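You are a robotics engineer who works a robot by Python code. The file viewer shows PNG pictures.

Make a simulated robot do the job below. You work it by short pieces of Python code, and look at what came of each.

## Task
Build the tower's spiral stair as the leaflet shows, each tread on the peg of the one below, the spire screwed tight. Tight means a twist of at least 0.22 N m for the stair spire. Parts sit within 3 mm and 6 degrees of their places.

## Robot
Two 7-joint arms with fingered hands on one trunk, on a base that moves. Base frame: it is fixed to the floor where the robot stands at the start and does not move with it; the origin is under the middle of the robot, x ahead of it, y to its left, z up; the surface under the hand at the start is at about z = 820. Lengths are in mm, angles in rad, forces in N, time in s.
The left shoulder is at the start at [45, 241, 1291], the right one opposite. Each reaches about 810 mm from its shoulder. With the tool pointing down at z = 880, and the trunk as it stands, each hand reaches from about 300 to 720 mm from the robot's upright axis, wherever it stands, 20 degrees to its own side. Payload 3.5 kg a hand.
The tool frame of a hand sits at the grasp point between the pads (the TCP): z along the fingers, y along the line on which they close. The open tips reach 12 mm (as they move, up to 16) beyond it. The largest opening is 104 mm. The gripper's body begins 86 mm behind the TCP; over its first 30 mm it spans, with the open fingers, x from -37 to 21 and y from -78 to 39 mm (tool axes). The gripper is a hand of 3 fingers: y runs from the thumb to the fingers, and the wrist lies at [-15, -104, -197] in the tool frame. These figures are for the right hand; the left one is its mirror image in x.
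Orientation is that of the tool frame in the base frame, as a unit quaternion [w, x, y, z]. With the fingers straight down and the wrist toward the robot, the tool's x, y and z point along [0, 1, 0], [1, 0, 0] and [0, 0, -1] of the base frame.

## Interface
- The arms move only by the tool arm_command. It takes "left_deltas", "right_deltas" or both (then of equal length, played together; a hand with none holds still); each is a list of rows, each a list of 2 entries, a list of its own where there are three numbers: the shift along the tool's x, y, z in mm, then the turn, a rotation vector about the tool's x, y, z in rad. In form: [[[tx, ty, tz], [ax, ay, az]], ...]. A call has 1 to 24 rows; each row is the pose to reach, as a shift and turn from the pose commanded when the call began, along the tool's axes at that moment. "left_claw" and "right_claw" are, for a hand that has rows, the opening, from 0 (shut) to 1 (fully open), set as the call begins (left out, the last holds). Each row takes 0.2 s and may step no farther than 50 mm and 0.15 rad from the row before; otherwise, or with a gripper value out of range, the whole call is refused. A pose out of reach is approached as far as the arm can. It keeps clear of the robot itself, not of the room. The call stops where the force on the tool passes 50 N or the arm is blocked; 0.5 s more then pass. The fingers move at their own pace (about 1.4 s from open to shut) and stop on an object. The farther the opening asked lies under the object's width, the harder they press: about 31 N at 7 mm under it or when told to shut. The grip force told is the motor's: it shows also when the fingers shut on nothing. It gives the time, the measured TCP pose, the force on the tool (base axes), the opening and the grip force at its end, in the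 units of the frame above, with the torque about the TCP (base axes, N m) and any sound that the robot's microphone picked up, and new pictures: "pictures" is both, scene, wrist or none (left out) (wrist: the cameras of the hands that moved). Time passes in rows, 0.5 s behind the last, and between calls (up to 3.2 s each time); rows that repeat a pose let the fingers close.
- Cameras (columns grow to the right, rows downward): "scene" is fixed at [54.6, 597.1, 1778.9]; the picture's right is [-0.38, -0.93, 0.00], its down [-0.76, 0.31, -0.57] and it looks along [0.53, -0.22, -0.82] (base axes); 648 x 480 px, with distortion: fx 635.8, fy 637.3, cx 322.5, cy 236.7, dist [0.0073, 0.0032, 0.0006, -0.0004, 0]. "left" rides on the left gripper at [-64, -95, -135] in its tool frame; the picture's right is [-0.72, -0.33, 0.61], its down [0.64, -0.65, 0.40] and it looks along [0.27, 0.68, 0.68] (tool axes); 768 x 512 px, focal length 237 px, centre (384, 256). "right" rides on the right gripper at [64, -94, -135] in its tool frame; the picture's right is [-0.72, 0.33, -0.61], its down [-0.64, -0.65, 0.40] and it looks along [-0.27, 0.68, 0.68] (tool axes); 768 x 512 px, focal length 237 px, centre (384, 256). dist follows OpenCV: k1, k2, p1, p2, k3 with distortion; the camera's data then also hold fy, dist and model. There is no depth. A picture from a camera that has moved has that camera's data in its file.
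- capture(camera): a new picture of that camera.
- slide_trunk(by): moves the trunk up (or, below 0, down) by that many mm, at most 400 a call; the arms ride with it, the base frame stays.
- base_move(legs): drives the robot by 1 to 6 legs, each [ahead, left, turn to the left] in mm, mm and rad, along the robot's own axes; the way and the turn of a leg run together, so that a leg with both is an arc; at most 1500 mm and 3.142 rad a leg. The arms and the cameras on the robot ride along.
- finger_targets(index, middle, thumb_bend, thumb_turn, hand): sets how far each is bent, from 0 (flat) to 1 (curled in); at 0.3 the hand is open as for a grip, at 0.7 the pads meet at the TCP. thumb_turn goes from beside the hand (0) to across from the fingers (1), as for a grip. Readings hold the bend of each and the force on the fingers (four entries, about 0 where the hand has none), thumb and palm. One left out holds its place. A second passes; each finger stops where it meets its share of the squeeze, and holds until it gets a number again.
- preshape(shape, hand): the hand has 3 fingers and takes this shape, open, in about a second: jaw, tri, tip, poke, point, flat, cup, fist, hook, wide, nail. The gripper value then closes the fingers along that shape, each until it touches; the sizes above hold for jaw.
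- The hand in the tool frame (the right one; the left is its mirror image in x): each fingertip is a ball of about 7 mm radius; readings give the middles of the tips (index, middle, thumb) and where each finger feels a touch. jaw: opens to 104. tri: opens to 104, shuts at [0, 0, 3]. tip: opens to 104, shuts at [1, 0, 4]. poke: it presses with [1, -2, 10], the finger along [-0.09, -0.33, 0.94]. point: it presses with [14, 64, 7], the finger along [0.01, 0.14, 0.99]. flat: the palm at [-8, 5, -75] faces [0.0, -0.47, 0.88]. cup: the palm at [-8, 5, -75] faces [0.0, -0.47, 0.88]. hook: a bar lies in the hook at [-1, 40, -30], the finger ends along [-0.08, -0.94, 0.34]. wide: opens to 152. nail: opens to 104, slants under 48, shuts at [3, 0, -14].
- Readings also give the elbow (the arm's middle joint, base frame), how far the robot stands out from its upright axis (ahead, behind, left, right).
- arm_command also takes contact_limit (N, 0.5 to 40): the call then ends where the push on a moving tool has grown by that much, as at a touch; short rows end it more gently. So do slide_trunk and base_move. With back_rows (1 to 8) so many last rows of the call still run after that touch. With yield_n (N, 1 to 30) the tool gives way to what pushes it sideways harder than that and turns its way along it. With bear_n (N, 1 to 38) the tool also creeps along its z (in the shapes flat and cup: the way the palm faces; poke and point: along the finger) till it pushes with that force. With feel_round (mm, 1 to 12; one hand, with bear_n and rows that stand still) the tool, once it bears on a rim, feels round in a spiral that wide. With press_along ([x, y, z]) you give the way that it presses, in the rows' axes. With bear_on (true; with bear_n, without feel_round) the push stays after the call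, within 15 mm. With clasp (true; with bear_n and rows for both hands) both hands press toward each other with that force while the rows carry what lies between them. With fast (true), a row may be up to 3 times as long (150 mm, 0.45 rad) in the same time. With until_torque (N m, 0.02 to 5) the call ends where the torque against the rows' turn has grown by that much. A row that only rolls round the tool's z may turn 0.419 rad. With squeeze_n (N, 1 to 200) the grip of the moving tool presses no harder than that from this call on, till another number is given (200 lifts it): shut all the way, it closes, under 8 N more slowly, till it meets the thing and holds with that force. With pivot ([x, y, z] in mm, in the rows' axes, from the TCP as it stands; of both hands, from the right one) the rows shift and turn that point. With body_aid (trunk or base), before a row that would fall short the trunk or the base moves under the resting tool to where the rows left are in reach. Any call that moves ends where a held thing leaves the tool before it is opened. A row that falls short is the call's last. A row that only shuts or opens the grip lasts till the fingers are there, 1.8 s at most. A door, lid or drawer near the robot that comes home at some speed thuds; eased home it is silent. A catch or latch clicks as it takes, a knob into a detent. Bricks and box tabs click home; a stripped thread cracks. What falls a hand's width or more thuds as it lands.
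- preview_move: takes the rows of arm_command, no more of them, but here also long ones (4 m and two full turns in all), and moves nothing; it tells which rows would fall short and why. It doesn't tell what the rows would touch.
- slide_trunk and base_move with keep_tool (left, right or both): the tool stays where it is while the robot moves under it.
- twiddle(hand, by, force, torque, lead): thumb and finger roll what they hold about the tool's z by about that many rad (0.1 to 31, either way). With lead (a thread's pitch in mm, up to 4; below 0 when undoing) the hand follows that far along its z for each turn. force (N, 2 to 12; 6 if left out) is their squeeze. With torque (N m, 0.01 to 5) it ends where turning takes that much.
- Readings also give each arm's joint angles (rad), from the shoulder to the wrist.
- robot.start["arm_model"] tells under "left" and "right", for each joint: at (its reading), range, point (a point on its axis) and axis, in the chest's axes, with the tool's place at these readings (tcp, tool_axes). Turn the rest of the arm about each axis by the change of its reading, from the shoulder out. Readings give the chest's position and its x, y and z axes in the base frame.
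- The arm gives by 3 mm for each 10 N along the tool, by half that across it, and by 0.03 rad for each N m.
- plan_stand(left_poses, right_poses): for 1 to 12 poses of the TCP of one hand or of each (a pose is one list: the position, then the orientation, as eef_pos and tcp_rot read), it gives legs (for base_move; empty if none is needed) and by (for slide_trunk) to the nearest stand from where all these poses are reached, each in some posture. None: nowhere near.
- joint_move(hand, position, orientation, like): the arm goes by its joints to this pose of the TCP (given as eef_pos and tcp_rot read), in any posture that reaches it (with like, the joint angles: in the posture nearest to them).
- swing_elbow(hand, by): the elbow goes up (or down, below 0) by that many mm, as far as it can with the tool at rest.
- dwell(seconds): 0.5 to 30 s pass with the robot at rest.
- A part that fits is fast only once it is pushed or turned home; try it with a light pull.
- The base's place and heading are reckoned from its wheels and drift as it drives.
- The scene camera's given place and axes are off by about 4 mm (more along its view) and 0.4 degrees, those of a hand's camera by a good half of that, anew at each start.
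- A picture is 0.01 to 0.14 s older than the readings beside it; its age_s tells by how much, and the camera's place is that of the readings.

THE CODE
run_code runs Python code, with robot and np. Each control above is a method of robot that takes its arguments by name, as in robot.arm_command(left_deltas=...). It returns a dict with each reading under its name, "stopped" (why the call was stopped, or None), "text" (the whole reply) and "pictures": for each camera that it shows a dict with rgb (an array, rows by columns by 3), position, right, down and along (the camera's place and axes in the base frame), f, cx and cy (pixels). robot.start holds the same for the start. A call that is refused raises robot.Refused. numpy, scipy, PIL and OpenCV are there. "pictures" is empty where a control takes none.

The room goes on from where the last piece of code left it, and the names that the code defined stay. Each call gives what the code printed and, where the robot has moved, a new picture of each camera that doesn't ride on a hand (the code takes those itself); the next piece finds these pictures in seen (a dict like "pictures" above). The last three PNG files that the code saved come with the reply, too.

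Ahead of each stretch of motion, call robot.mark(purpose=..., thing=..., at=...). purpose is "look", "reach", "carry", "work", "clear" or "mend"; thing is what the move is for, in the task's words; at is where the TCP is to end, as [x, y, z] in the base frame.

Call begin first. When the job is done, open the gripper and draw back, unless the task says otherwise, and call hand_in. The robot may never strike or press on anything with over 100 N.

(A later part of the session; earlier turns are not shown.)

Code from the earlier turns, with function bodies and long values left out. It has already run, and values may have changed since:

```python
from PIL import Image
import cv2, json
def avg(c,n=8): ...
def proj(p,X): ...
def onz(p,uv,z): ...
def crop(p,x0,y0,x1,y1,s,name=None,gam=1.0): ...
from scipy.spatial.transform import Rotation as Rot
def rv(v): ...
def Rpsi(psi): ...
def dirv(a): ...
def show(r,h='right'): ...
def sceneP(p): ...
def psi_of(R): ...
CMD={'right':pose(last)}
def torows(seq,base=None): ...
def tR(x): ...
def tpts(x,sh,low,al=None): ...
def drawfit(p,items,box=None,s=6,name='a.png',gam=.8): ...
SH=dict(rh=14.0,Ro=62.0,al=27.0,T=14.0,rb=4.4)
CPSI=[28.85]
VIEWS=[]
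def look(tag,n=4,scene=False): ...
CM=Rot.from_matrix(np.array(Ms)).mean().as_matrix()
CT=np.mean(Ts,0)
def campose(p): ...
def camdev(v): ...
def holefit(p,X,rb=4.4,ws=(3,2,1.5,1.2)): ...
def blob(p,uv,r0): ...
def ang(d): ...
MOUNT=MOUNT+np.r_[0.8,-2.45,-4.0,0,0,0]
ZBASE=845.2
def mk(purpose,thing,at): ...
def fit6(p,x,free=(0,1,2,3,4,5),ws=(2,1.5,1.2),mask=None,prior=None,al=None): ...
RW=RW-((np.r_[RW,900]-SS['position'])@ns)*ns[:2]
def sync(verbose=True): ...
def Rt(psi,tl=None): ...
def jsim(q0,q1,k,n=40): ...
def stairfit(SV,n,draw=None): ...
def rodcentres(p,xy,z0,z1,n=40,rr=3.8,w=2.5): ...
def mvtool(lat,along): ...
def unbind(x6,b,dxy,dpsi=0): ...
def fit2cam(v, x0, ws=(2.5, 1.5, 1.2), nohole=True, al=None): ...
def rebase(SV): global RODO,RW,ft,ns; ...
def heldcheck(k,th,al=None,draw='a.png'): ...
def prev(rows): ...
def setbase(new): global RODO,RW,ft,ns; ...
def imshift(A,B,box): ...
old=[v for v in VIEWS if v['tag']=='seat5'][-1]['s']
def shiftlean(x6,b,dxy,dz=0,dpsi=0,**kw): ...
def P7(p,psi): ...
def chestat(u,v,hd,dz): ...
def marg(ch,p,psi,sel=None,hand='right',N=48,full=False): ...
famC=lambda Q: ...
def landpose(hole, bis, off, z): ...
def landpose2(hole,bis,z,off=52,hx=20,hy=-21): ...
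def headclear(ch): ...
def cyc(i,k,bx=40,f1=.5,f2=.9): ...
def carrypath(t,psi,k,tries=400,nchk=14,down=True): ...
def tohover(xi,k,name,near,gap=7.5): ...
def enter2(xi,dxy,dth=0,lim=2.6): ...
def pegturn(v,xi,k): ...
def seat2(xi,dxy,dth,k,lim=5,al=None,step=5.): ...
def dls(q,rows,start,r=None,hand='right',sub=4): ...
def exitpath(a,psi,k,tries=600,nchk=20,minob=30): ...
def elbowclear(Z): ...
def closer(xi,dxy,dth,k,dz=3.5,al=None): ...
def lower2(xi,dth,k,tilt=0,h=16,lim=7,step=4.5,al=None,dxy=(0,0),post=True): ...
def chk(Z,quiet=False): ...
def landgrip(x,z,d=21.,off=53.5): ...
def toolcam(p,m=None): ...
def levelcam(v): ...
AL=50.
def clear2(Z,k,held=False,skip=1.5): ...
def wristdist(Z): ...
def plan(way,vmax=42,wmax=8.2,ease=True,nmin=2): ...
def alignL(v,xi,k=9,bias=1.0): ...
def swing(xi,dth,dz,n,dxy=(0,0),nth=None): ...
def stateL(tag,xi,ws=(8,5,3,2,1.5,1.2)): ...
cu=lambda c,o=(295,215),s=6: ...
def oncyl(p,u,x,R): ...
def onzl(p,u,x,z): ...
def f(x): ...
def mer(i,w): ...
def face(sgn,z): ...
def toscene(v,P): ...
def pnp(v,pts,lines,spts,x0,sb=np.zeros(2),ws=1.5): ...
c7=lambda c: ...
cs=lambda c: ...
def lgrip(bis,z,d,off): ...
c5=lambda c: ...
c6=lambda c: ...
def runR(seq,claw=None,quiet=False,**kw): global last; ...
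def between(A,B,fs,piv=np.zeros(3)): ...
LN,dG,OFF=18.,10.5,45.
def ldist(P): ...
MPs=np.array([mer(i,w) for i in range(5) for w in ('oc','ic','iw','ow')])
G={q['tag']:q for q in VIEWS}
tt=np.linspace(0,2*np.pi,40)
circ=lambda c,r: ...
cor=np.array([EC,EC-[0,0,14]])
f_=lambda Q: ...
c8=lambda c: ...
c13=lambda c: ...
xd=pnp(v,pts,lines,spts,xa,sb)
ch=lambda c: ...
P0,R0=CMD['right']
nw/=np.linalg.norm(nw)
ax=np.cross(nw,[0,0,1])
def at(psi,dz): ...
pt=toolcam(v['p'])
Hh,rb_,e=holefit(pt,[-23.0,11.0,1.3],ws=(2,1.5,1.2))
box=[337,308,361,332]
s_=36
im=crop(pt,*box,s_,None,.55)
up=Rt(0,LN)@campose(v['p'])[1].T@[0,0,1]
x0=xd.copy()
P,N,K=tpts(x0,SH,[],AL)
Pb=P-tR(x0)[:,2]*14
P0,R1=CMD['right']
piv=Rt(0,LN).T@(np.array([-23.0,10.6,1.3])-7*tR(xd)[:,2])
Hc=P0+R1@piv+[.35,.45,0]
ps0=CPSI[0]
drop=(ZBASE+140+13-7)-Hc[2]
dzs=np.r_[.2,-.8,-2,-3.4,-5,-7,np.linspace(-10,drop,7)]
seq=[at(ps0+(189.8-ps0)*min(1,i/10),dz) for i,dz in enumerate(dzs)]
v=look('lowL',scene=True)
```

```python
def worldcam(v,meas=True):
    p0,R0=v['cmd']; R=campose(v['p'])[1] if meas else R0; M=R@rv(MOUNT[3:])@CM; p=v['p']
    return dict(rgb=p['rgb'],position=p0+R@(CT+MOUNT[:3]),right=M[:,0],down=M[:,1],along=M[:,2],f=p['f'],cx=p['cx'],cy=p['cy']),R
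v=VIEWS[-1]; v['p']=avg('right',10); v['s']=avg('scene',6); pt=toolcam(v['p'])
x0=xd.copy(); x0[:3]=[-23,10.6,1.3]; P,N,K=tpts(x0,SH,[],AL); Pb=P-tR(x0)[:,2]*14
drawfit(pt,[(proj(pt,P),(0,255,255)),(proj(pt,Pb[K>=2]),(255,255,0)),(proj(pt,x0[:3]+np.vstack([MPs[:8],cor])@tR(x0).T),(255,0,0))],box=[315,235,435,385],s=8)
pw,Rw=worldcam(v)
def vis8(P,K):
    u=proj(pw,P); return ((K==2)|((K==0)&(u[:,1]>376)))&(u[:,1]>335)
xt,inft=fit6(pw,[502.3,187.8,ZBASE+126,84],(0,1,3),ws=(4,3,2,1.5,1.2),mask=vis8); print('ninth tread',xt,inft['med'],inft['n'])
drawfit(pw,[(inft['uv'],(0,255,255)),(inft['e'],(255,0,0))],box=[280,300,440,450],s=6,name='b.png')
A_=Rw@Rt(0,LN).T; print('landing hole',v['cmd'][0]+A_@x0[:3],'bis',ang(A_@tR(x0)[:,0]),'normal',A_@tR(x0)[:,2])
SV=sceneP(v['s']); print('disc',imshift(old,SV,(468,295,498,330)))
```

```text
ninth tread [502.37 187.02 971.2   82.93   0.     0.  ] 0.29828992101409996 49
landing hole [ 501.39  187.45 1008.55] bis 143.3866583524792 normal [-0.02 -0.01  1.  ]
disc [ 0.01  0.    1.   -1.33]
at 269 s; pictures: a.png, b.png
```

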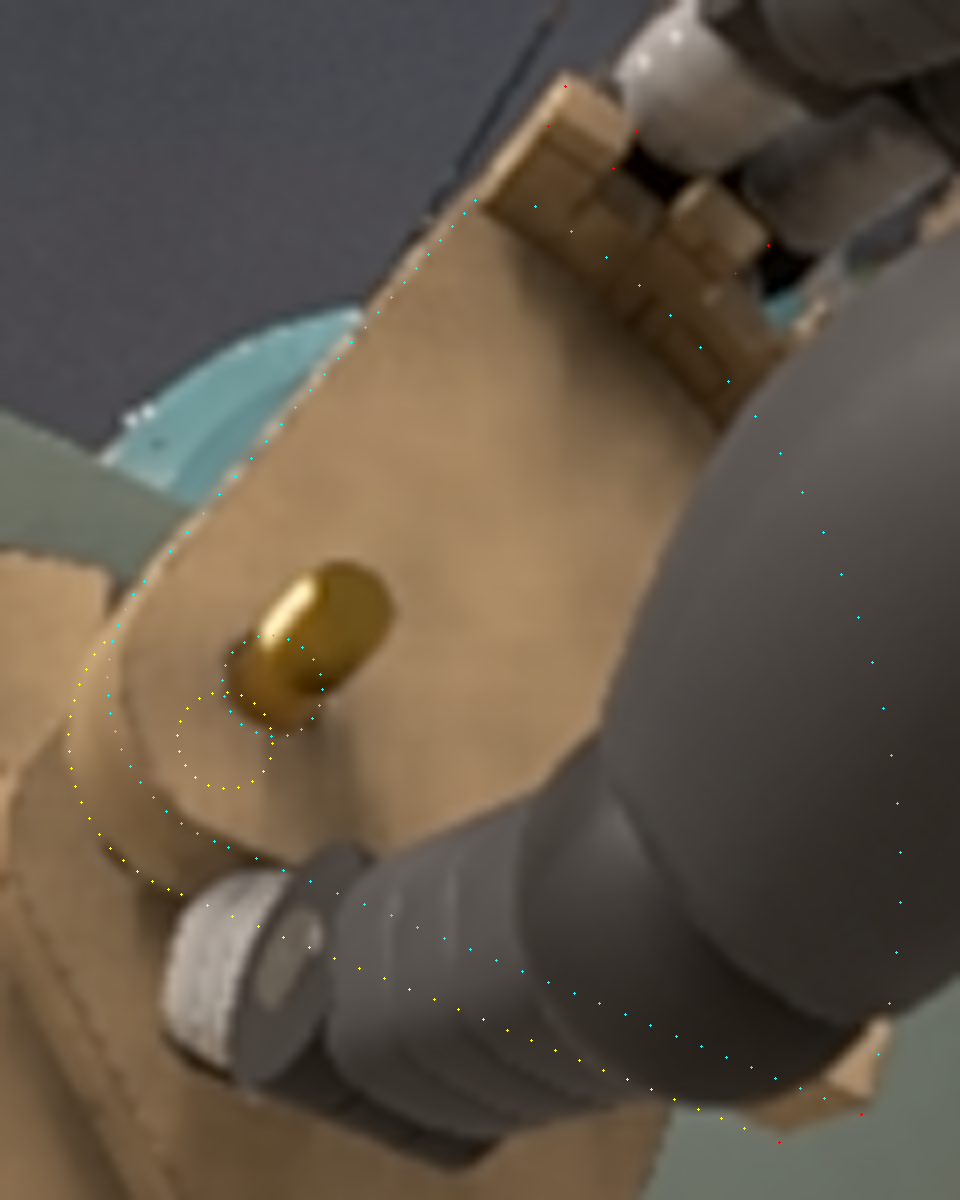

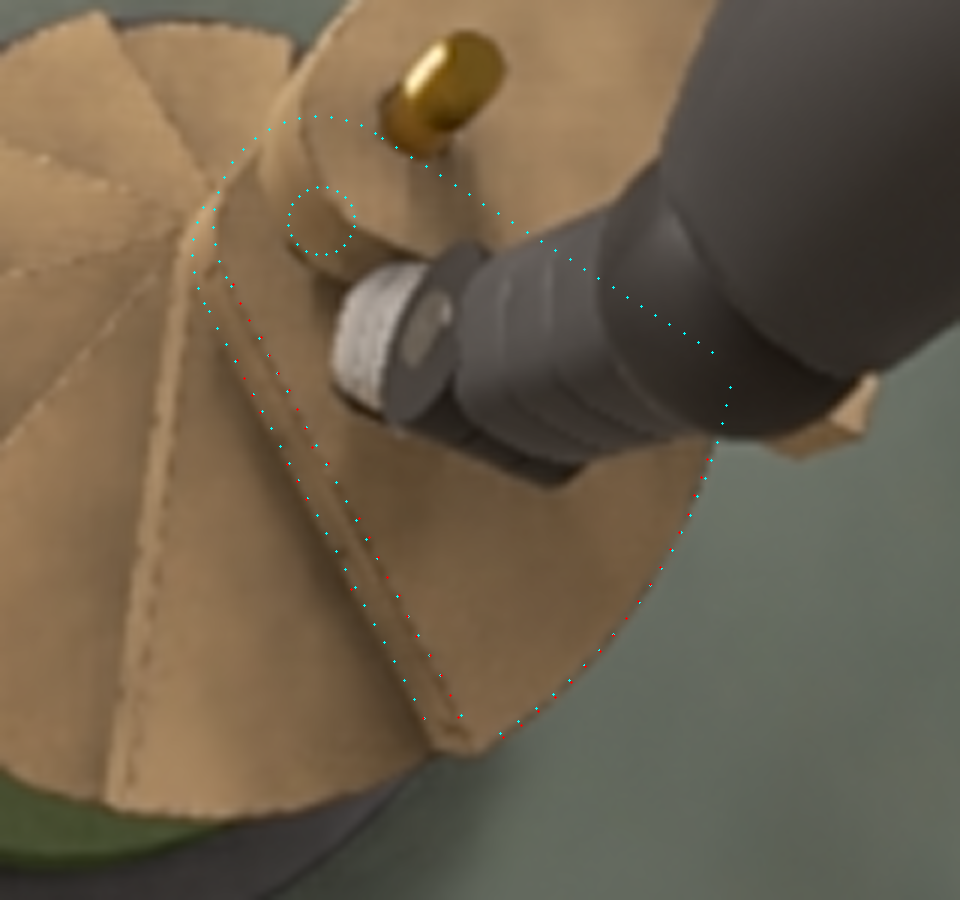

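```python
for q in VIEWS:
    if q['tag'] in ('hovL','entL','swL1','lowL'):
        pw_,_=worldcam(q); 
        def vis(P,K): return (K==2)|(K==0)|(K==1)
        u0=proj(pw_,np.r_[502.4,187.8,971.2]+48*dirv(102.5)+[0,0,3])[0]
        try:
            u,_=blob(pw_,u0,3.8); u,_=blob(pw_,u,3.8); Pg=onz(pw_,u,974.5)
            ub,_=blob(pw_,proj(pw_,np.r_[502.4,187.8,971.2])[0],4)
            xt,inft=fit6(pw_,[502.3,187.8,971.2,83.5],(0,1,3),ws=(4,3,2,1.5,1.2),mask=lambda P,K:(K==2)|((K==0)&(np.arctan2(P[:,1]-187.8,P[:,0]-502.3)<np.radians(96)))|(K==3))
            print(q['tag'],'tread',xt[:4],'peg',Pg[:2],'bearing %.2f r %.1f'%(ang(Pg-xt[:3]),np.hypot(*(Pg-xt[:3])[:2])),'| about kinematic rod %.2f'%ang(Pg-[502.4,187.8,0]))
        except Exception as e: print(q['tag'],e)
SVf=sceneP(G['appL']['s']); u,_=blob(SVf,proj(SVf,np.r_[RW,966.6]+48*dirv(103)+[0,0,3])[0],3)
for cxy in (RW,RW+1.7*np.array([.743,-.669])): Pg=onz(SVf,u,969.9); print('scene peg',ang(Pg-np.r_[cxy,0]),np.hypot(*(Pg[:2]-cxy)))
```

```text
hovL tread [502.03 190.57 971.2   83.49] peg [492.74 234.07] bearing 102.05 r 44.5 | about kinematic rod 101.79
entL tread [502.83 188.95 971.2   83.  ] peg [494.41 235.67] bearing 100.22 r 47.5 | about kinematic rod 99.47
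swL1 tread [503.27 186.58 971.2   82.95] peg [494.33 231.81] bearing 101.18 r 46.1 | about kinematic rod 100.39
lowL tread [502.62 187.28 971.2   83.21] peg [494.1  233.35] bearing 100.47 r 46.8 | about kinematic rod 100.32
lowL tread [502.87 186.89 971.2   83.17] peg [494.53 233.49] bearing 100.14 r 47.3 | about kinematic rod 99.77
lowL tread [502.39 187.6  971.2   82.96] peg [494.39 234.18] bearing 99.74 r 47.3 | about kinematic rod 99.80
lowL tread [502.32 187.04 971.2   82.86] peg [492.65 235.92] bearing 101.20 r 49.8 | about kinematic rod 101.46
scene peg 102.69491280138196 48.029543985789694
scene peg 103.83367231854959 49.426381829253074
at 269 s; pictures: none, as the robot has not moved
```

```python
SV=sceneP(VIEWS[-1]['s']); zt=1008.5-4.6; its=[]
for b,col in ((141,(255,0,0)),(144,(0,255,255))):
    x=np.r_[RW,zt,b,0,0]; P,N,K=tpts(x,SH,[],AL); its+=[(proj(SV,P[K==2]),col),(proj(SV,x[:3]+cor@tR(x).T),col)]
x=np.r_[RW,966.6,84.7,0,0]; P,N,K=tpts(x,SH,[],None); its+=[(proj(SV,P[K<=2]),(255,255,0)),(proj(SV,x[:3]+np.array([62*dirv(84.7+27),62*dirv(84.7-27),48*dirv(102.7)+[0,0,3.3]])),(0,255,0))]
drawfit(SV,its,box=[412,212,472,270],s=17)
for zz in (zt,zt+2): Q=onz(SV,np.array([430.7,236.3]),zz); print(ang(Q-np.r_[RW,0]),np.hypot(*(Q[:2]-RW)))
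```

```text
93.59756170082277 56.74618912902746
94.67478780060405 57.727698077085954
at 269 s; pictures: a.png
```

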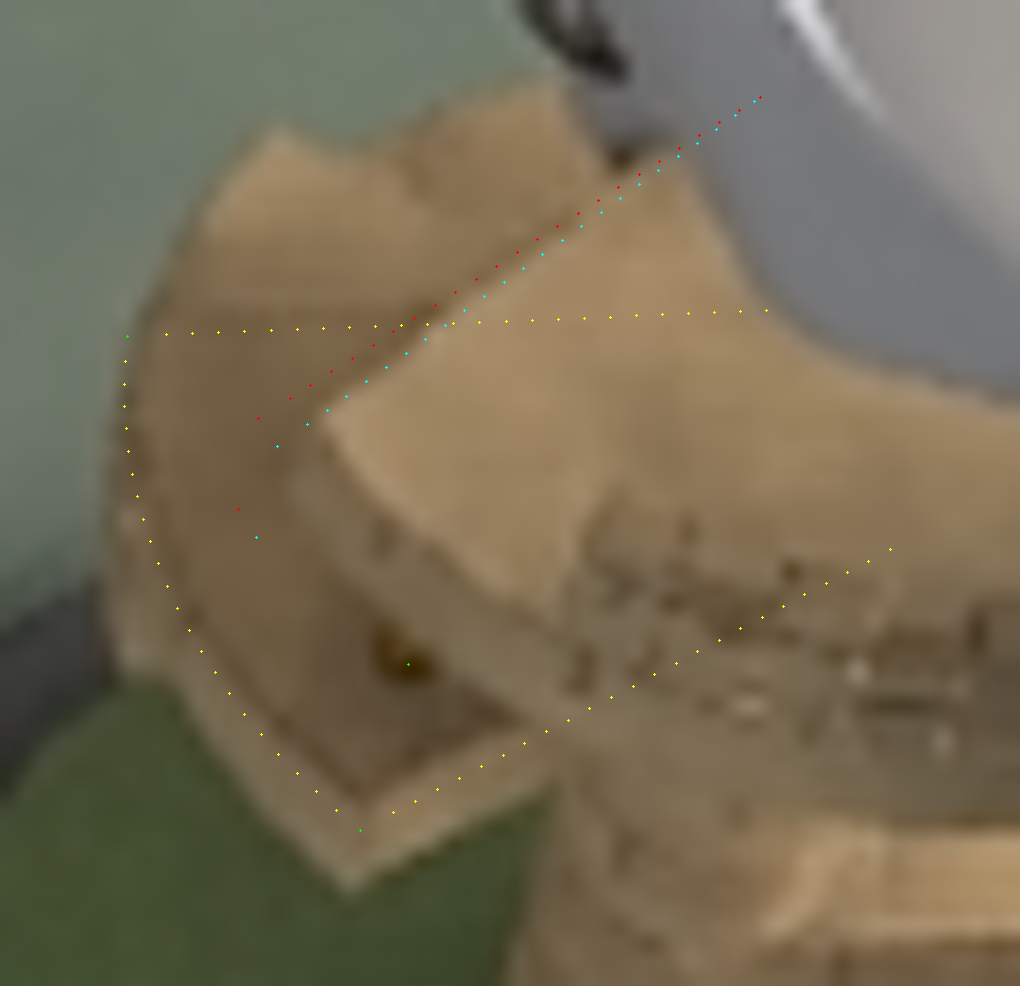

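```python
P0,R1=CMD['right']; piv=Rt(0,LN).T@(np.array([-23.0,10.6,1.3])-7*tR(xd)[:,2]); Hc=P0+R1@piv+[.65,.1,0]; ps0=CPSI[0]
drop=(ZBASE+140-7)-Hc[2]; print(Hc,drop)
dzs=np.r_[0,-2.5,np.linspace(-6,drop+8,4),np.linspace(drop+6.5,drop-3.5,8)]
seq=[at(ps0-1.2*min(1,i/3),dz) for i,dz in enumerate(dzs)]
r=runR(seq,contact_limit=6)
print('seat expected at TCP z %.1f'%at(ps0,drop)[0][2])
v=look('seatL',scene=True); camdev(v)
Image.fromarray(np.hstack([crop(v['p'],270,225,450,425,5),crop(v['s'],405,170,525,337,6,None,.8)[:1000]])).save('a.png')
```

```text
[ 502.1   187.57 1001.35] -23.152471390281676
stop: stopped in row 4 (right hand): the force on the tool changed by as much as was asked; the commanded pose now lies on the row's line, as far along as the tool got | t 270.5
 pos [477.3, 195.8, 1007.5] psi -170.80 zaxis [ 0.06 -0.23 -0.97] F [-0.4, -0.6, -0.2] T [-0.03, 0.0, -0.01] open 65.9 grip 13.9
 q [1.436, 1.274, -1.71, 2.063, 1.929, -1.667, -1.742] elbow [526.2, 8.2, 1275.4] chest [88.3, 316.1, 1301.0]
 tips [[5.2, 43.2, 4.3], [-11.2, 40.3, 3.7], [-0.5, -41.7, 3.0]] ff [8.9, 4.7, 0.0, 0.0, 13.1, 0.0]
  ['right_touch: [[4.9, 38.8, 3.3], [-8.9, 34.7, 3.9], [1.3, -35.5, 2.5]]', "right joints allow a turn about the tool's z of: [1.571, -2.094]", "stopped in row 4 (right hand): the force on the tool changed by as much as was asked; the commanded pose now lies on the row's line, as far along as the tool got"]
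 sync: moved [-0.04 -0.36 25.49] psi 188.60 -> 188.99 tilt [-13.75  -3.1   -0.11]
 meas-cmd [-0.37  1.55  1.25] [ 0.14 -0.07  0.21]
seat expected at TCP z 984.3
 cam-cmd [0.27 0.5  0.36] [ 0.07 -0.13  0.37]
at 271 s; pictures: scene, a.png
```

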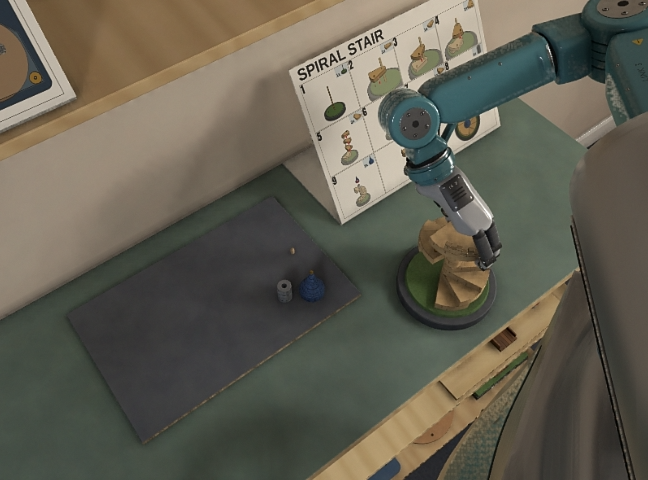

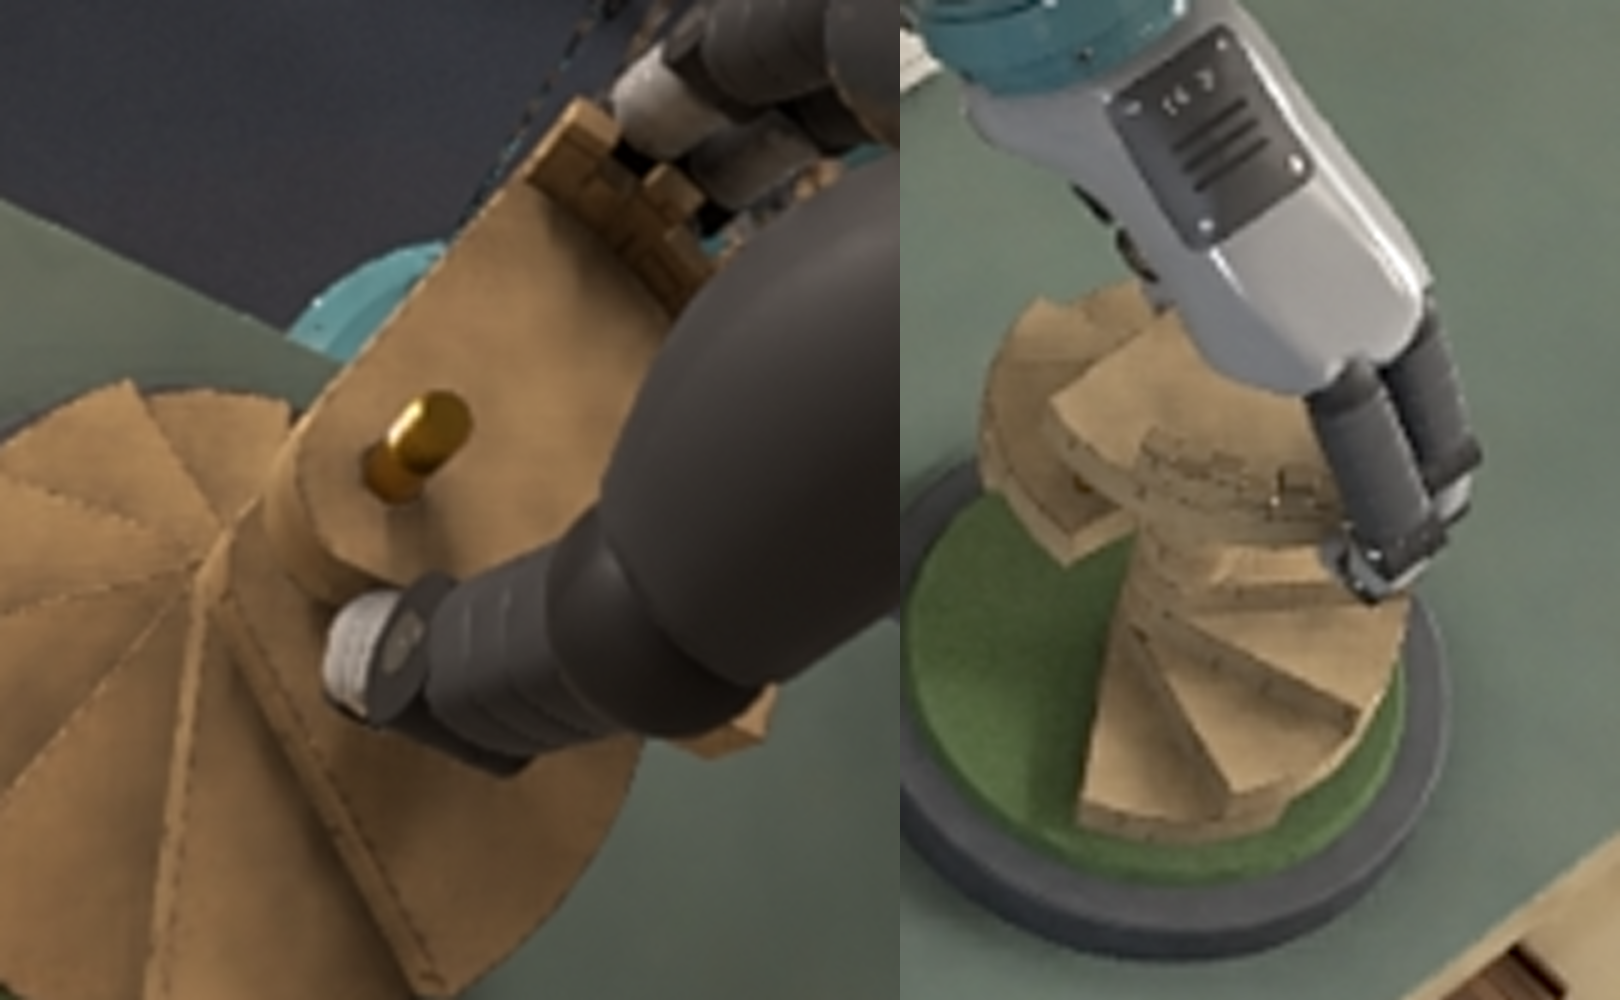

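```python
v=VIEWS[-1]; v['p']=avg('right',12); v['s']=avg('scene',10); SV=sceneP(v['s']); SA=sceneP(G['appL']['s'])
pw,Rw=worldcam(v)
# rod tip and bore in the hand picture
box=[335,292,372,332]; s_=24; im=crop(pw,*box,s_,None,.7)
A_=Rw@Rt(0,LN).T; Hw=v['cmd'][0]+A_@np.array([-23.2,11.0,1.5]); print('hole',Hw)
circw=lambda c,r: proj(pw,np.array(c)+r*np.stack([np.cos(tt),np.sin(tt),0*tt],1))
for uv,col in ((circw(Hw,4.4),(0,255,255)),(circw(Hw+[0,0,22],3.0),(255,0,0)),(circw(Hw+[0,0,21],4.0),(255,255,255))):
    for u in uv: cv2.circle(im,tuple(np.round((u-box[:2]+.5)*s_-.5).astype(int).tolist()),2,col,-1)
Image.fromarray(im).save('b.png')
# ninth tread: free xy in the scene picture
x9,inf9=fit6(SA,np.r_[RW+[1,-1],966.6,444.5,0,0],(0,1,3),ws=(2.5,1.5,1.2),mask=lambda P,K:(K!=4)&(K!=3)); print('ninth',x9,inf9['med'],inf9['n'])
x9t,inf9=fit6(SA,x9,(3,4,5),ws=(1.5,1.2),mask=lambda P,K:(K!=4)&(K!=3)); print('ninth tilt',x9t,tR(x9t)[:,2])
def visL(P,K):
    u=proj(SV,P); return ((K==2)&(u[:,0]<452))|((K==0)&(u[:,0]<472)&((P[:,2]<zL-7)|(u[:,0]<443)))
for zL in (1001.5,1003,1004.5):
    x,inf=fit6(SV,np.r_[x9[:2],zL,143.3,0,0],(3,4,5),ws=(3,2,1.5,1.2),al=AL,mask=visL); print(zL,x,'normal',tR(x)[:,2],'%.2f'%inf['med'],inf['n'])
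zL=1003; x,inf=fit6(SV,np.r_[x9[:2],zL,143.3,0,0],(3,4,5),ws=(3,2,1.5,1.2),al=AL,mask=visL)
xl=np.r_[x9[:2],zL,143.3,0,0]; P,N,K=tpts(xl,SH,[],AL)
drawfit(SV,[(inf['e'],(255,0,0)),(proj(SV,P[K%2==0]),(0,255,255)),(proj(SV,P[K==0]-[0,0,14]),(255,255,0))],box=[415,212,490,270],s=15);
```

```text
hole [ 502.34  187.09 1007.41]
ninth [502.42 193.11 966.6  444.82   0.     0.  ] 0.16773612153812859 67
ninth tilt [502.42 193.11 966.6  443.41   4.62   1.17] [0.08 0.01 1.  ]
1001.5 [ 502.42  193.11 1001.5   145.64   -2.34   -6.25] normal [ 0.07 -0.1   0.99] 0.13 17
1003 [ 502.42  193.11 1003.    145.87   -2.08   -4.9 ] normal [ 0.05 -0.08  1.  ] 0.09 20
1004.5 [ 502.42  193.11 1004.5   146.1    -1.59   -3.79] normal [ 0.04 -0.06  1.  ] 0.05 21
at 271 s; pictures: b.png, a.png
```

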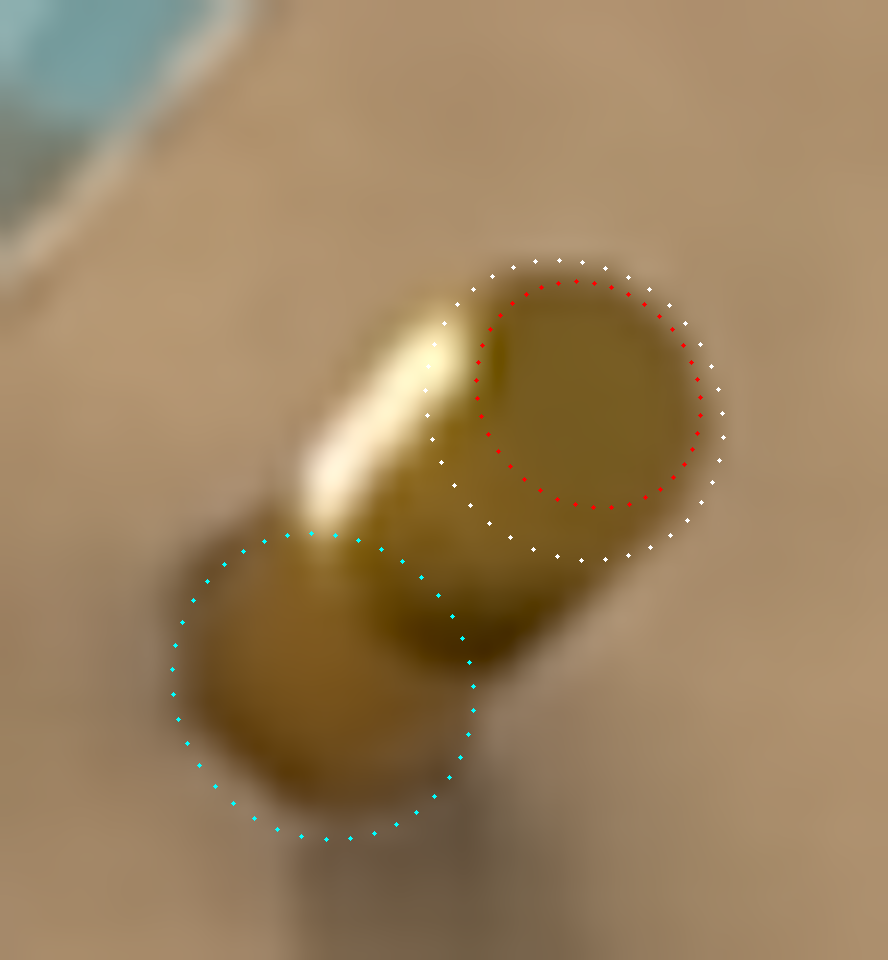

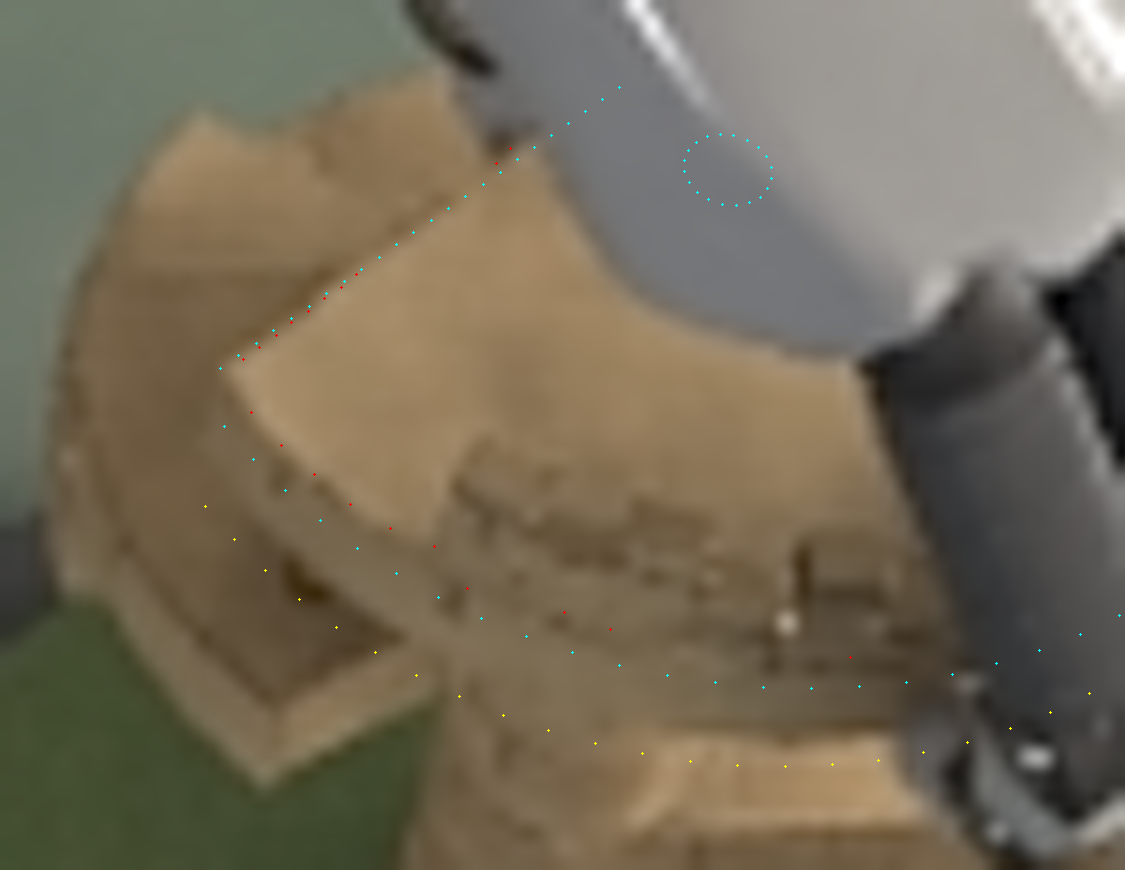

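```python
SA['rgb']=np.mean([G[t_]['s']['rgb'] for t_ in ('appL',)],0)
circs=lambda c,r: proj(SA,np.array(c)+r*np.stack([np.cos(tt),np.sin(tt),0*tt],1))
box=[452,205,480,245]; s_=24; im=crop(SA,*box,s_,None,.8)
for uv,col in ((circs(np.r_[x9[:2],1024.8],3.0),(255,0,0)),(circs(np.r_[x9[:2],1023.8],4.0),(255,255,255)),(circs(np.r_[x9[:2],966.6],4.4),(0,255,255))):
    for u in uv: cv2.circle(im,tuple(np.round((u-box[:2]+.5)*s_-.5).astype(int).tolist()),2,col,-1)
Image.fromarray(im).save('a.png')
print(proj(SA,np.array([np.r_[x9[:2],1025.8],np.r_[x9[:2],1024.8]])))
x0=xd.copy(); x0[:3]=[-23.2,11,1.5]; pt=toolcam(v['p']); P,N,K=tpts(x0,SH,[],AL); Pb=P-tR(x0)[:,2]*14
drawfit(pt,[(proj(pt,P),(0,255,255)),(proj(pt,Pb[K>=2]),(255,255,0)),(proj(pt,x0[:3]+np.vstack([MPs[:8],cor])@tR(x0).T),(255,0,0))],box=[315,235,435,385],s=8,name='b.png');
```

```text
[[465.79 213.69]
 [465.66 214.1 ]]
at 271 s; pictures: a.png, b.png
```

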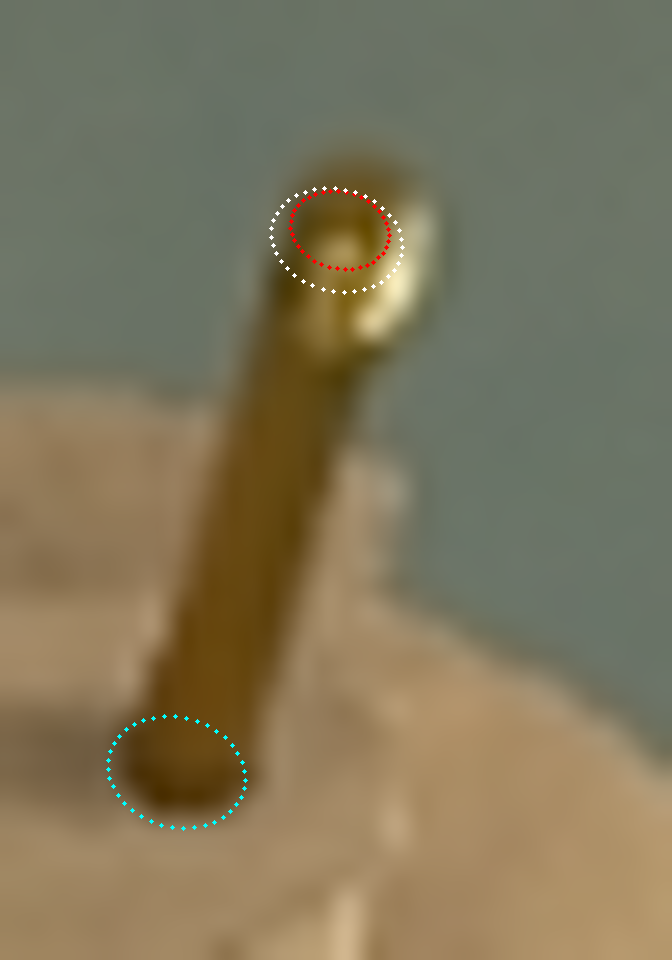

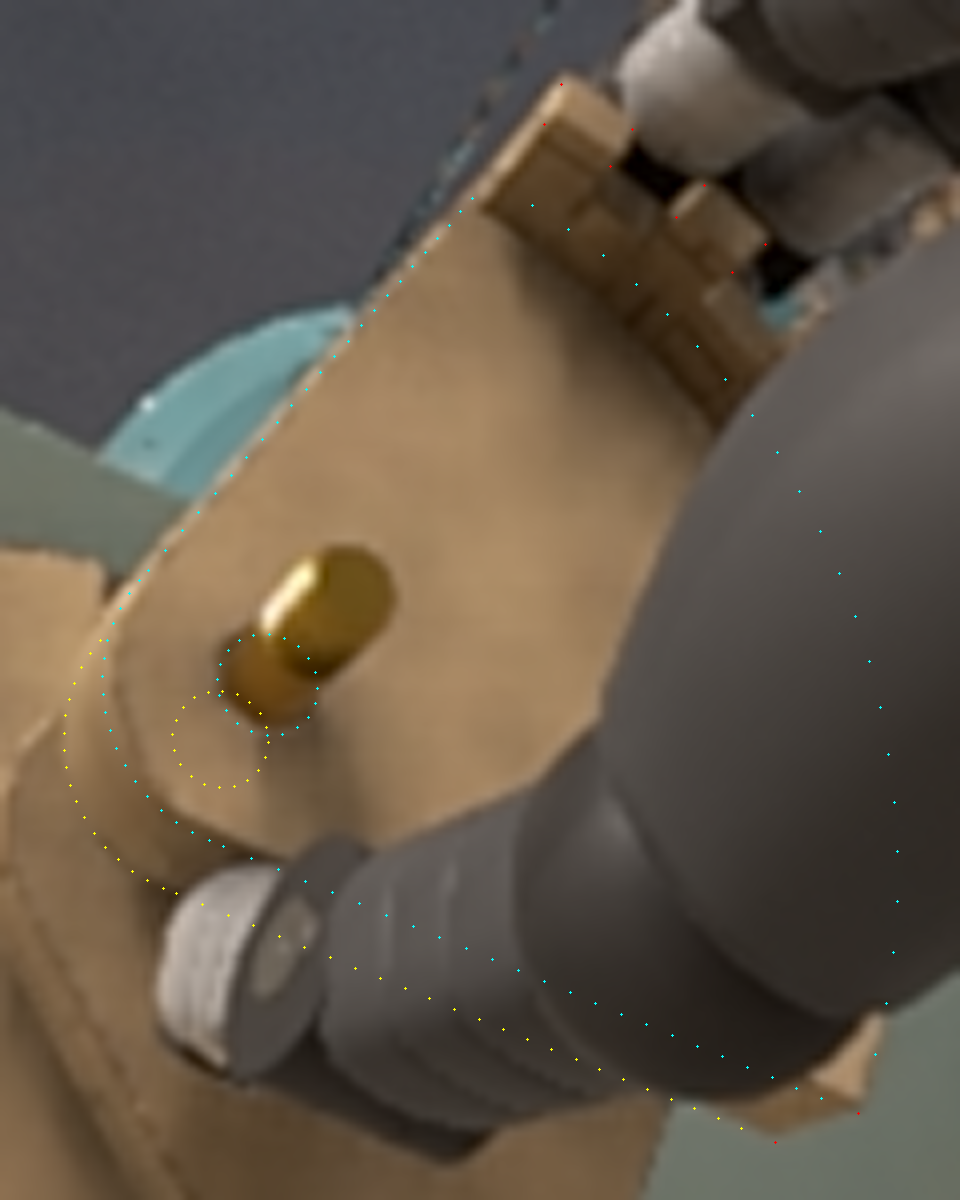

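```python
P0,R1=CMD['right']; piv=Rt(0,LN).T@(np.array([-23.2,11.0,1.5])-7*tR(xd)[:,2]); Hc=P0+R1@piv; ps0=CPSI[0]
xh_,yh_=Rpsi(ps0)[:,0],Rpsi(ps0)[:,1]
def wob(ph,amp,yaw=0):
    n_=np.array([0,0,1.])+amp*(-np.cos(ph)*np.radians(1.4)*yh_+np.sin(ph)*np.radians(2.4)*xh_); n_/=np.linalg.norm(n_)
    R=rv([0,0,np.radians(yaw)])@rv(np.cross([0,0,1],n_))@R1; return (Hc-R@piv,R)
seq=[wob(.5+2*np.pi*i/6,1,-.4) for i in range(10)]+[wob(.5+2*np.pi*10/6,.5,-.4),wob(0,0,-.4)]
dn=[float(a) for a in R1.T@[0,0,-1]]
mk('work','landing',np.r_[P0[:2],984])
last=r=robot.arm_command(right_deltas=torows(seq),bear_n=3.5,press_along=dn); show(r); print(r['text'][-600:]); CMD['right']=seq[-1]; sync()
v=look('wobL',scene=True); camdev(v)
Image.fromarray(np.hstack([crop(v['p'],270,225,450,425,5),crop(v['s'],405,170,525,337,6,None,.8)[:1000]])).save('a.png')
```

```text
stop: None | t 273.4
 pos [477.8, 195.1, 999.0] psi -171.47 zaxis [ 0.05 -0.24 -0.97] F [-0.6, 0.0, 3.9] T [-0.01, -0.02, 0.02] open 65.9 grip 13.9
 q [1.405, 1.264, -1.702, 2.044, 1.915, -1.655, -1.742] elbow [531.9, 9.7, 1269.8] chest [88.0, 316.1, 1301.1]
 tips [[5.9, 43.2, 3.8], [-10.1, 40.0, 4.6], [-1.2, -41.2, 2.4]] ff [8.9, 4.5, 0.1, 0.1, 13.4, 0.1]
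  ['right_touch: [[6.7, 38.3, 4.3], [-8.4, 34.5, 4.6], [0.1, -36.4, 2.8]]', "right joints allow a turn about the tool's z of: [1.745, -2.094]"]
 0.1, 0.1, 13.4, 0.1]
right_fingertips: [[5.9, 43.2, 3.8], [-10.1, 40.0, 4.6], [-1.2, -41.2, 2.4]]
right_touch: [[6.7, 38.3, 4.3], [-8.4, 34.5, 4.6], [0.1, -36.4, 2.8]]
right_joint angles: [1.405, 1.264, -1.702, 2.044, 1.915, -1.655, -1.742]
right_elbow: [531.9, 9.7, 1269.8]
right joints allow a turn about the tool's z of: [1.745, -2.094]
trunk travel left (down, up): [-396.0, 358.0]
robot x, y, heading: [71.2, 302.8, 0.707]
stands out: [421.0, 240.0, 542.0, 586.0]
chest position: [88.0, 316.1, 1301.1]
chest axes: [[0.7597, 0.6472, -0.0635], [-0.6485, 0.7612, -0.0001], [0.0483, 0.0413, 0.998]]
 sync: moved [-0.13  0.58 -8.25] psi 188.99 -> 188.59 tilt [-13.76  -3.    -0.11]
 cam-cmd [ 1.31 -0.5   1.59] [-0.2  -0.05  0.08]
at 273 s; pictures: scene, a.png
```

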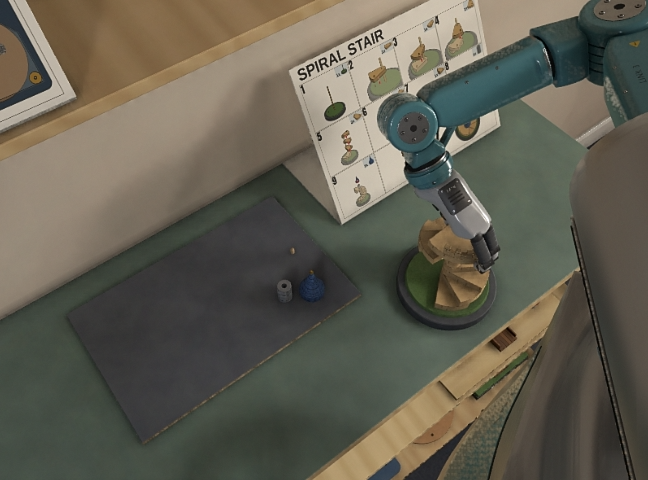

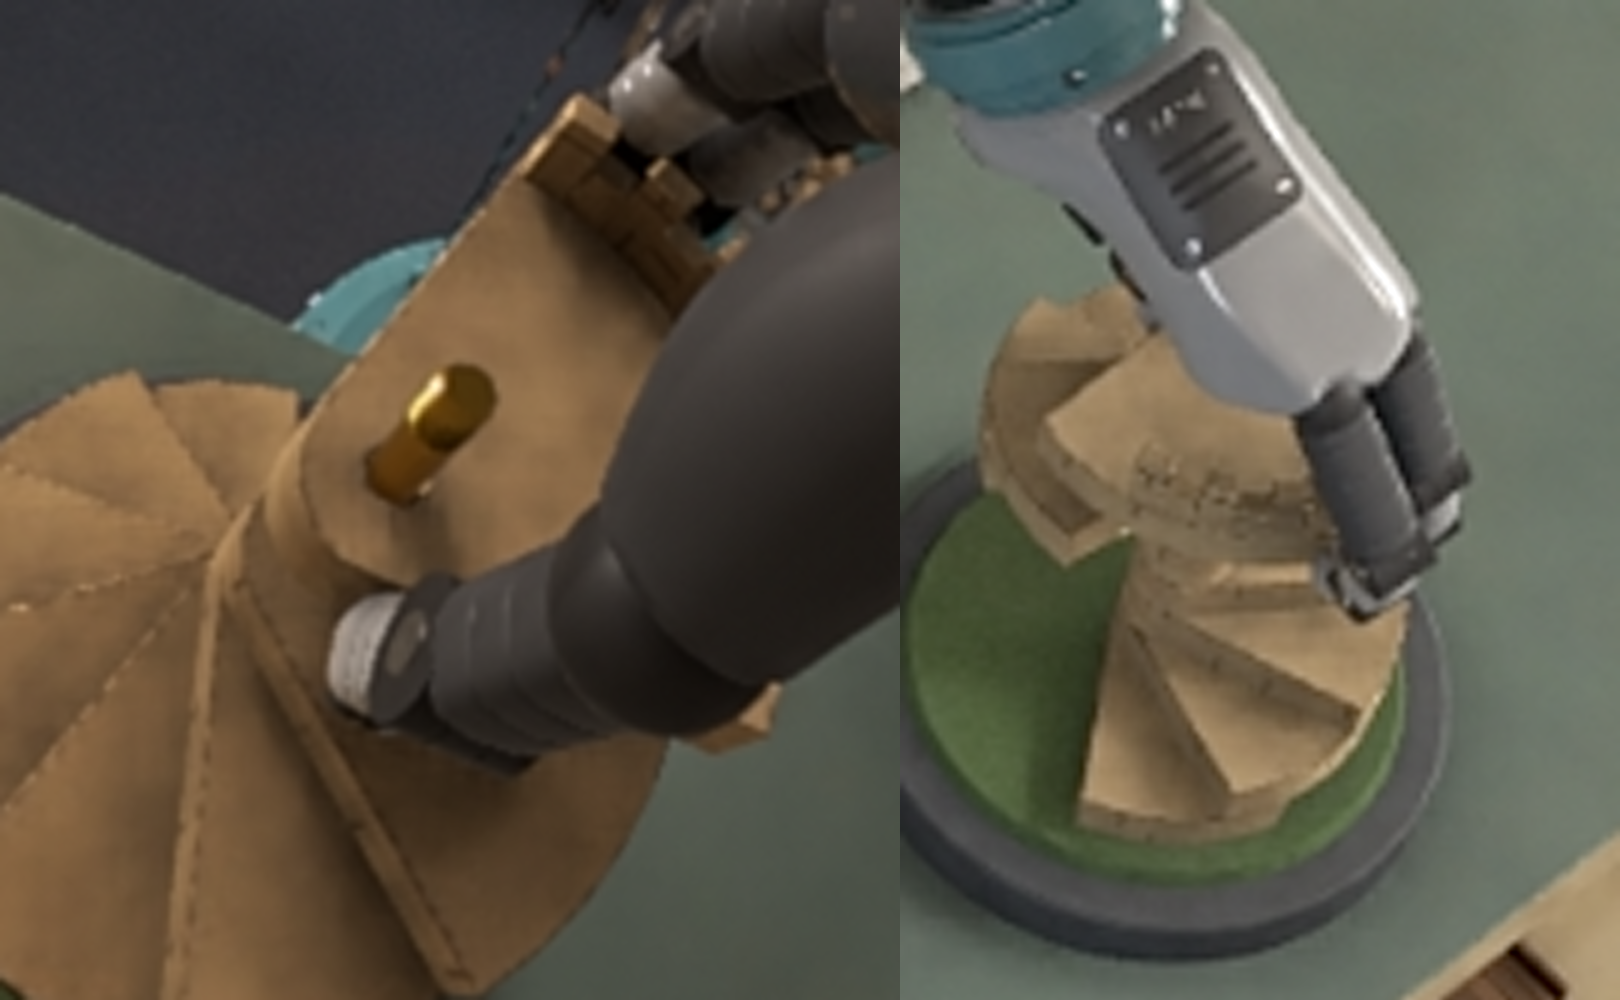

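```python
P0,R0=CMD['right']; Hc=P0+R0@piv; ps0=CPSI[0]; yh_=Rpsi(ps0)[:,1]
n_=np.array([0,0,1.])-np.radians(2.0)*yh_; R1=rv(np.cross([0,0,1],n_))@R0
drop=(ZBASE+140-7)-Hc[2]; print(Hc,drop,'outer end rises by',((R1@R0.T)@(60*yh_))[2])
seq=between((P0,R0),at(ps0,1.0),[.5,1],piv)+[at(ps0,dz) for dz in np.r_[-.5,-2.5,np.linspace(drop+8,drop-3.5,9)]]
mk('carry','landing',np.r_[P0[:2],984])
r=runR(seq,contact_limit=3.0)
print('seat expected at TCP z %.1f'%at(ps0,drop)[0][2])
v=look('seatL',scene=True); camdev(v)
Image.fromarray(np.hstack([crop(v['p'],270,225,450,425,5),crop(v['s'],405,170,525,337,6,None,.8)[:1000]])).save('a.png')
```

```text
[502.23 187.58 992.11] -13.91235389251949 outer end rises by 2.093969802150061
stop: stopped in row 13 (right hand): the force on the tool changed by as much as was asked; the commanded pose now lies on the row's line, as far along as the tool got | t 276.7
 pos [478.2, 195.9, 984.7] psi -171.27 zaxis [ 0.02 -0.24 -0.97] F [-0.2, 1.0, 1.1] T [-0.01, -0.09, 0.04] open 58.8 grip 14.4
 q [1.367, 1.241, -1.709, 1.997, 1.913, -1.635, -1.782] elbow [531.4, 16.1, 1262.6] chest [88.1, 316.4, 1301.1]
 tips [[6.3, 39.6, 3.9], [-10.8, 35.9, 4.5], [-2.5, -36.8, 3.2]] ff [9.4, 3.9, 0.0, 0.1, 14.7, 0.1]
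  ['right_touch: [[5.5, 37.9, 4.1], [-9.7, 34.6, 4.6], [-2.0, -35.1, 2.5]]', "right joints allow a turn about the tool's z of: [1.745, -2.094]", "stopped in row 13 (right hand): the force on the tool changed by as much as was asked; the commanded pose now lies on the row's line, as far along as the tool got"]
 sync: moved [0.12 0.05 1.77] psi 188.59 -> 188.60 tilt [-14.05  -1.04   0.13]
 meas-cmd [0.28 0.82 1.53] [ 0.14 -0.32  0.13]
seat expected at TCP z 984.9
 cam-cmd [-0.1   0.11  1.83] [-0.01 -0.35  0.06]
at 277 s; pictures: scene, a.png
```

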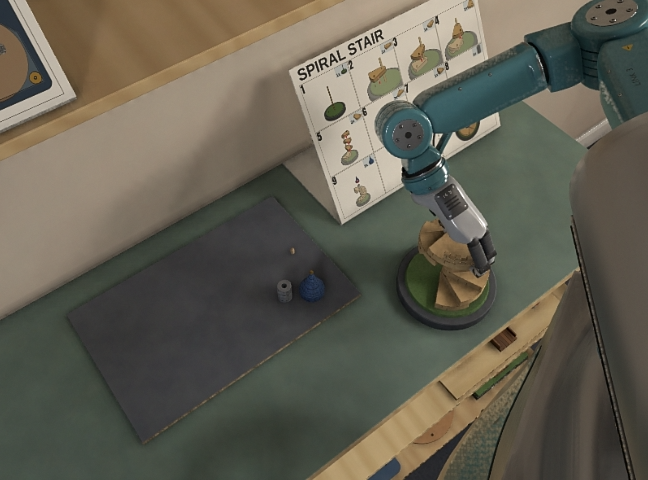

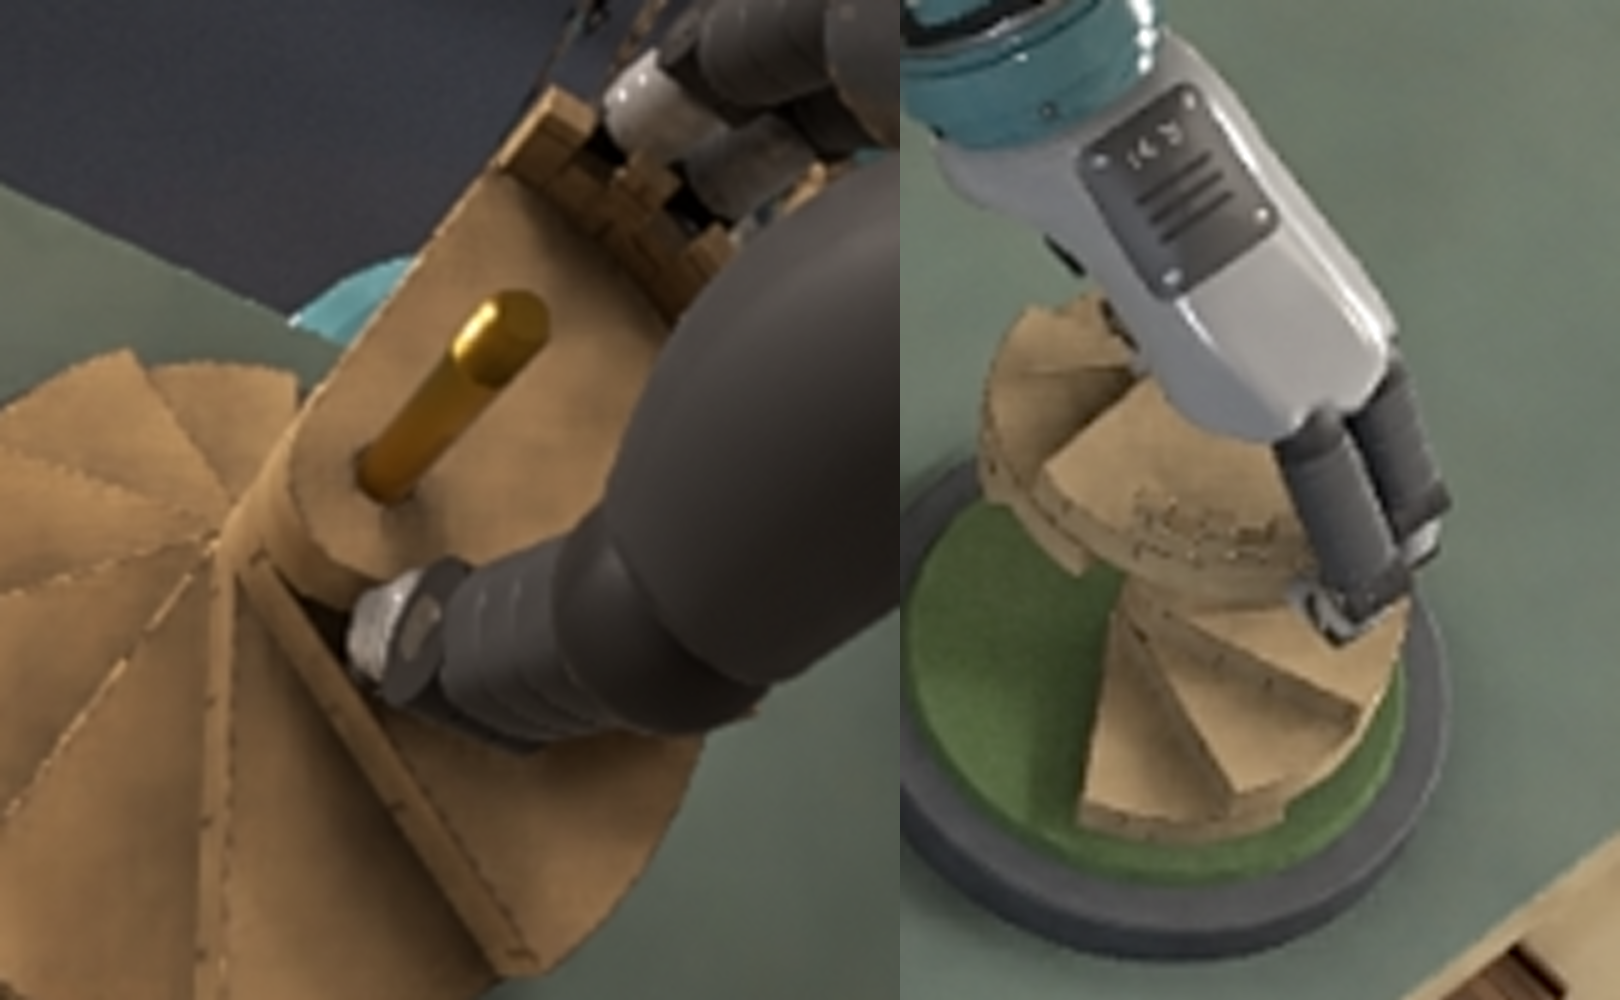

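```python
v=VIEWS[-1]; v['p']=avg('right',10); v['s']=avg('scene',8); SV=sceneP(v['s']); pw,Rw=worldcam(v)
Hw=onz(pw,cu((384,478),(270,225),5),985.2); print(Hw)
box=[330,272,392,336]; s_=15; im=crop(pw,*box,s_,None,.7)
for uv,col in ((circw(Hw,4.4),(0,255,255)),(circw(Hw+[0,0,44.5],3.0),(255,0,0)),(circw(Hw+[0,0,43.5],4.0),(255,255,255))):
    for u in uv: cv2.circle(im,tuple(np.round((u-box[:2]+.5)*s_-.5).astype(int).tolist()),2,col,-1)
Image.fromarray(im).save('b.png')
print('disc',imshift(old,SV,(468,295,498,330)),'first tread',imshift(SA,SV,(432,296,450,314)))
Image.fromarray(np.hstack([crop(G['appL']['s'],410,210,500,320,9,None,.75),crop(SV,410,210,500,320,9,None,.75)])).save('a.png')
```

```text
[504.17 186.76 985.2 ]
disc [ 0.03 -0.03  1.01 -1.43] first tread [ 0.58 -0.47  1.    0.27]
at 277 s; pictures: b.png, a.png
```

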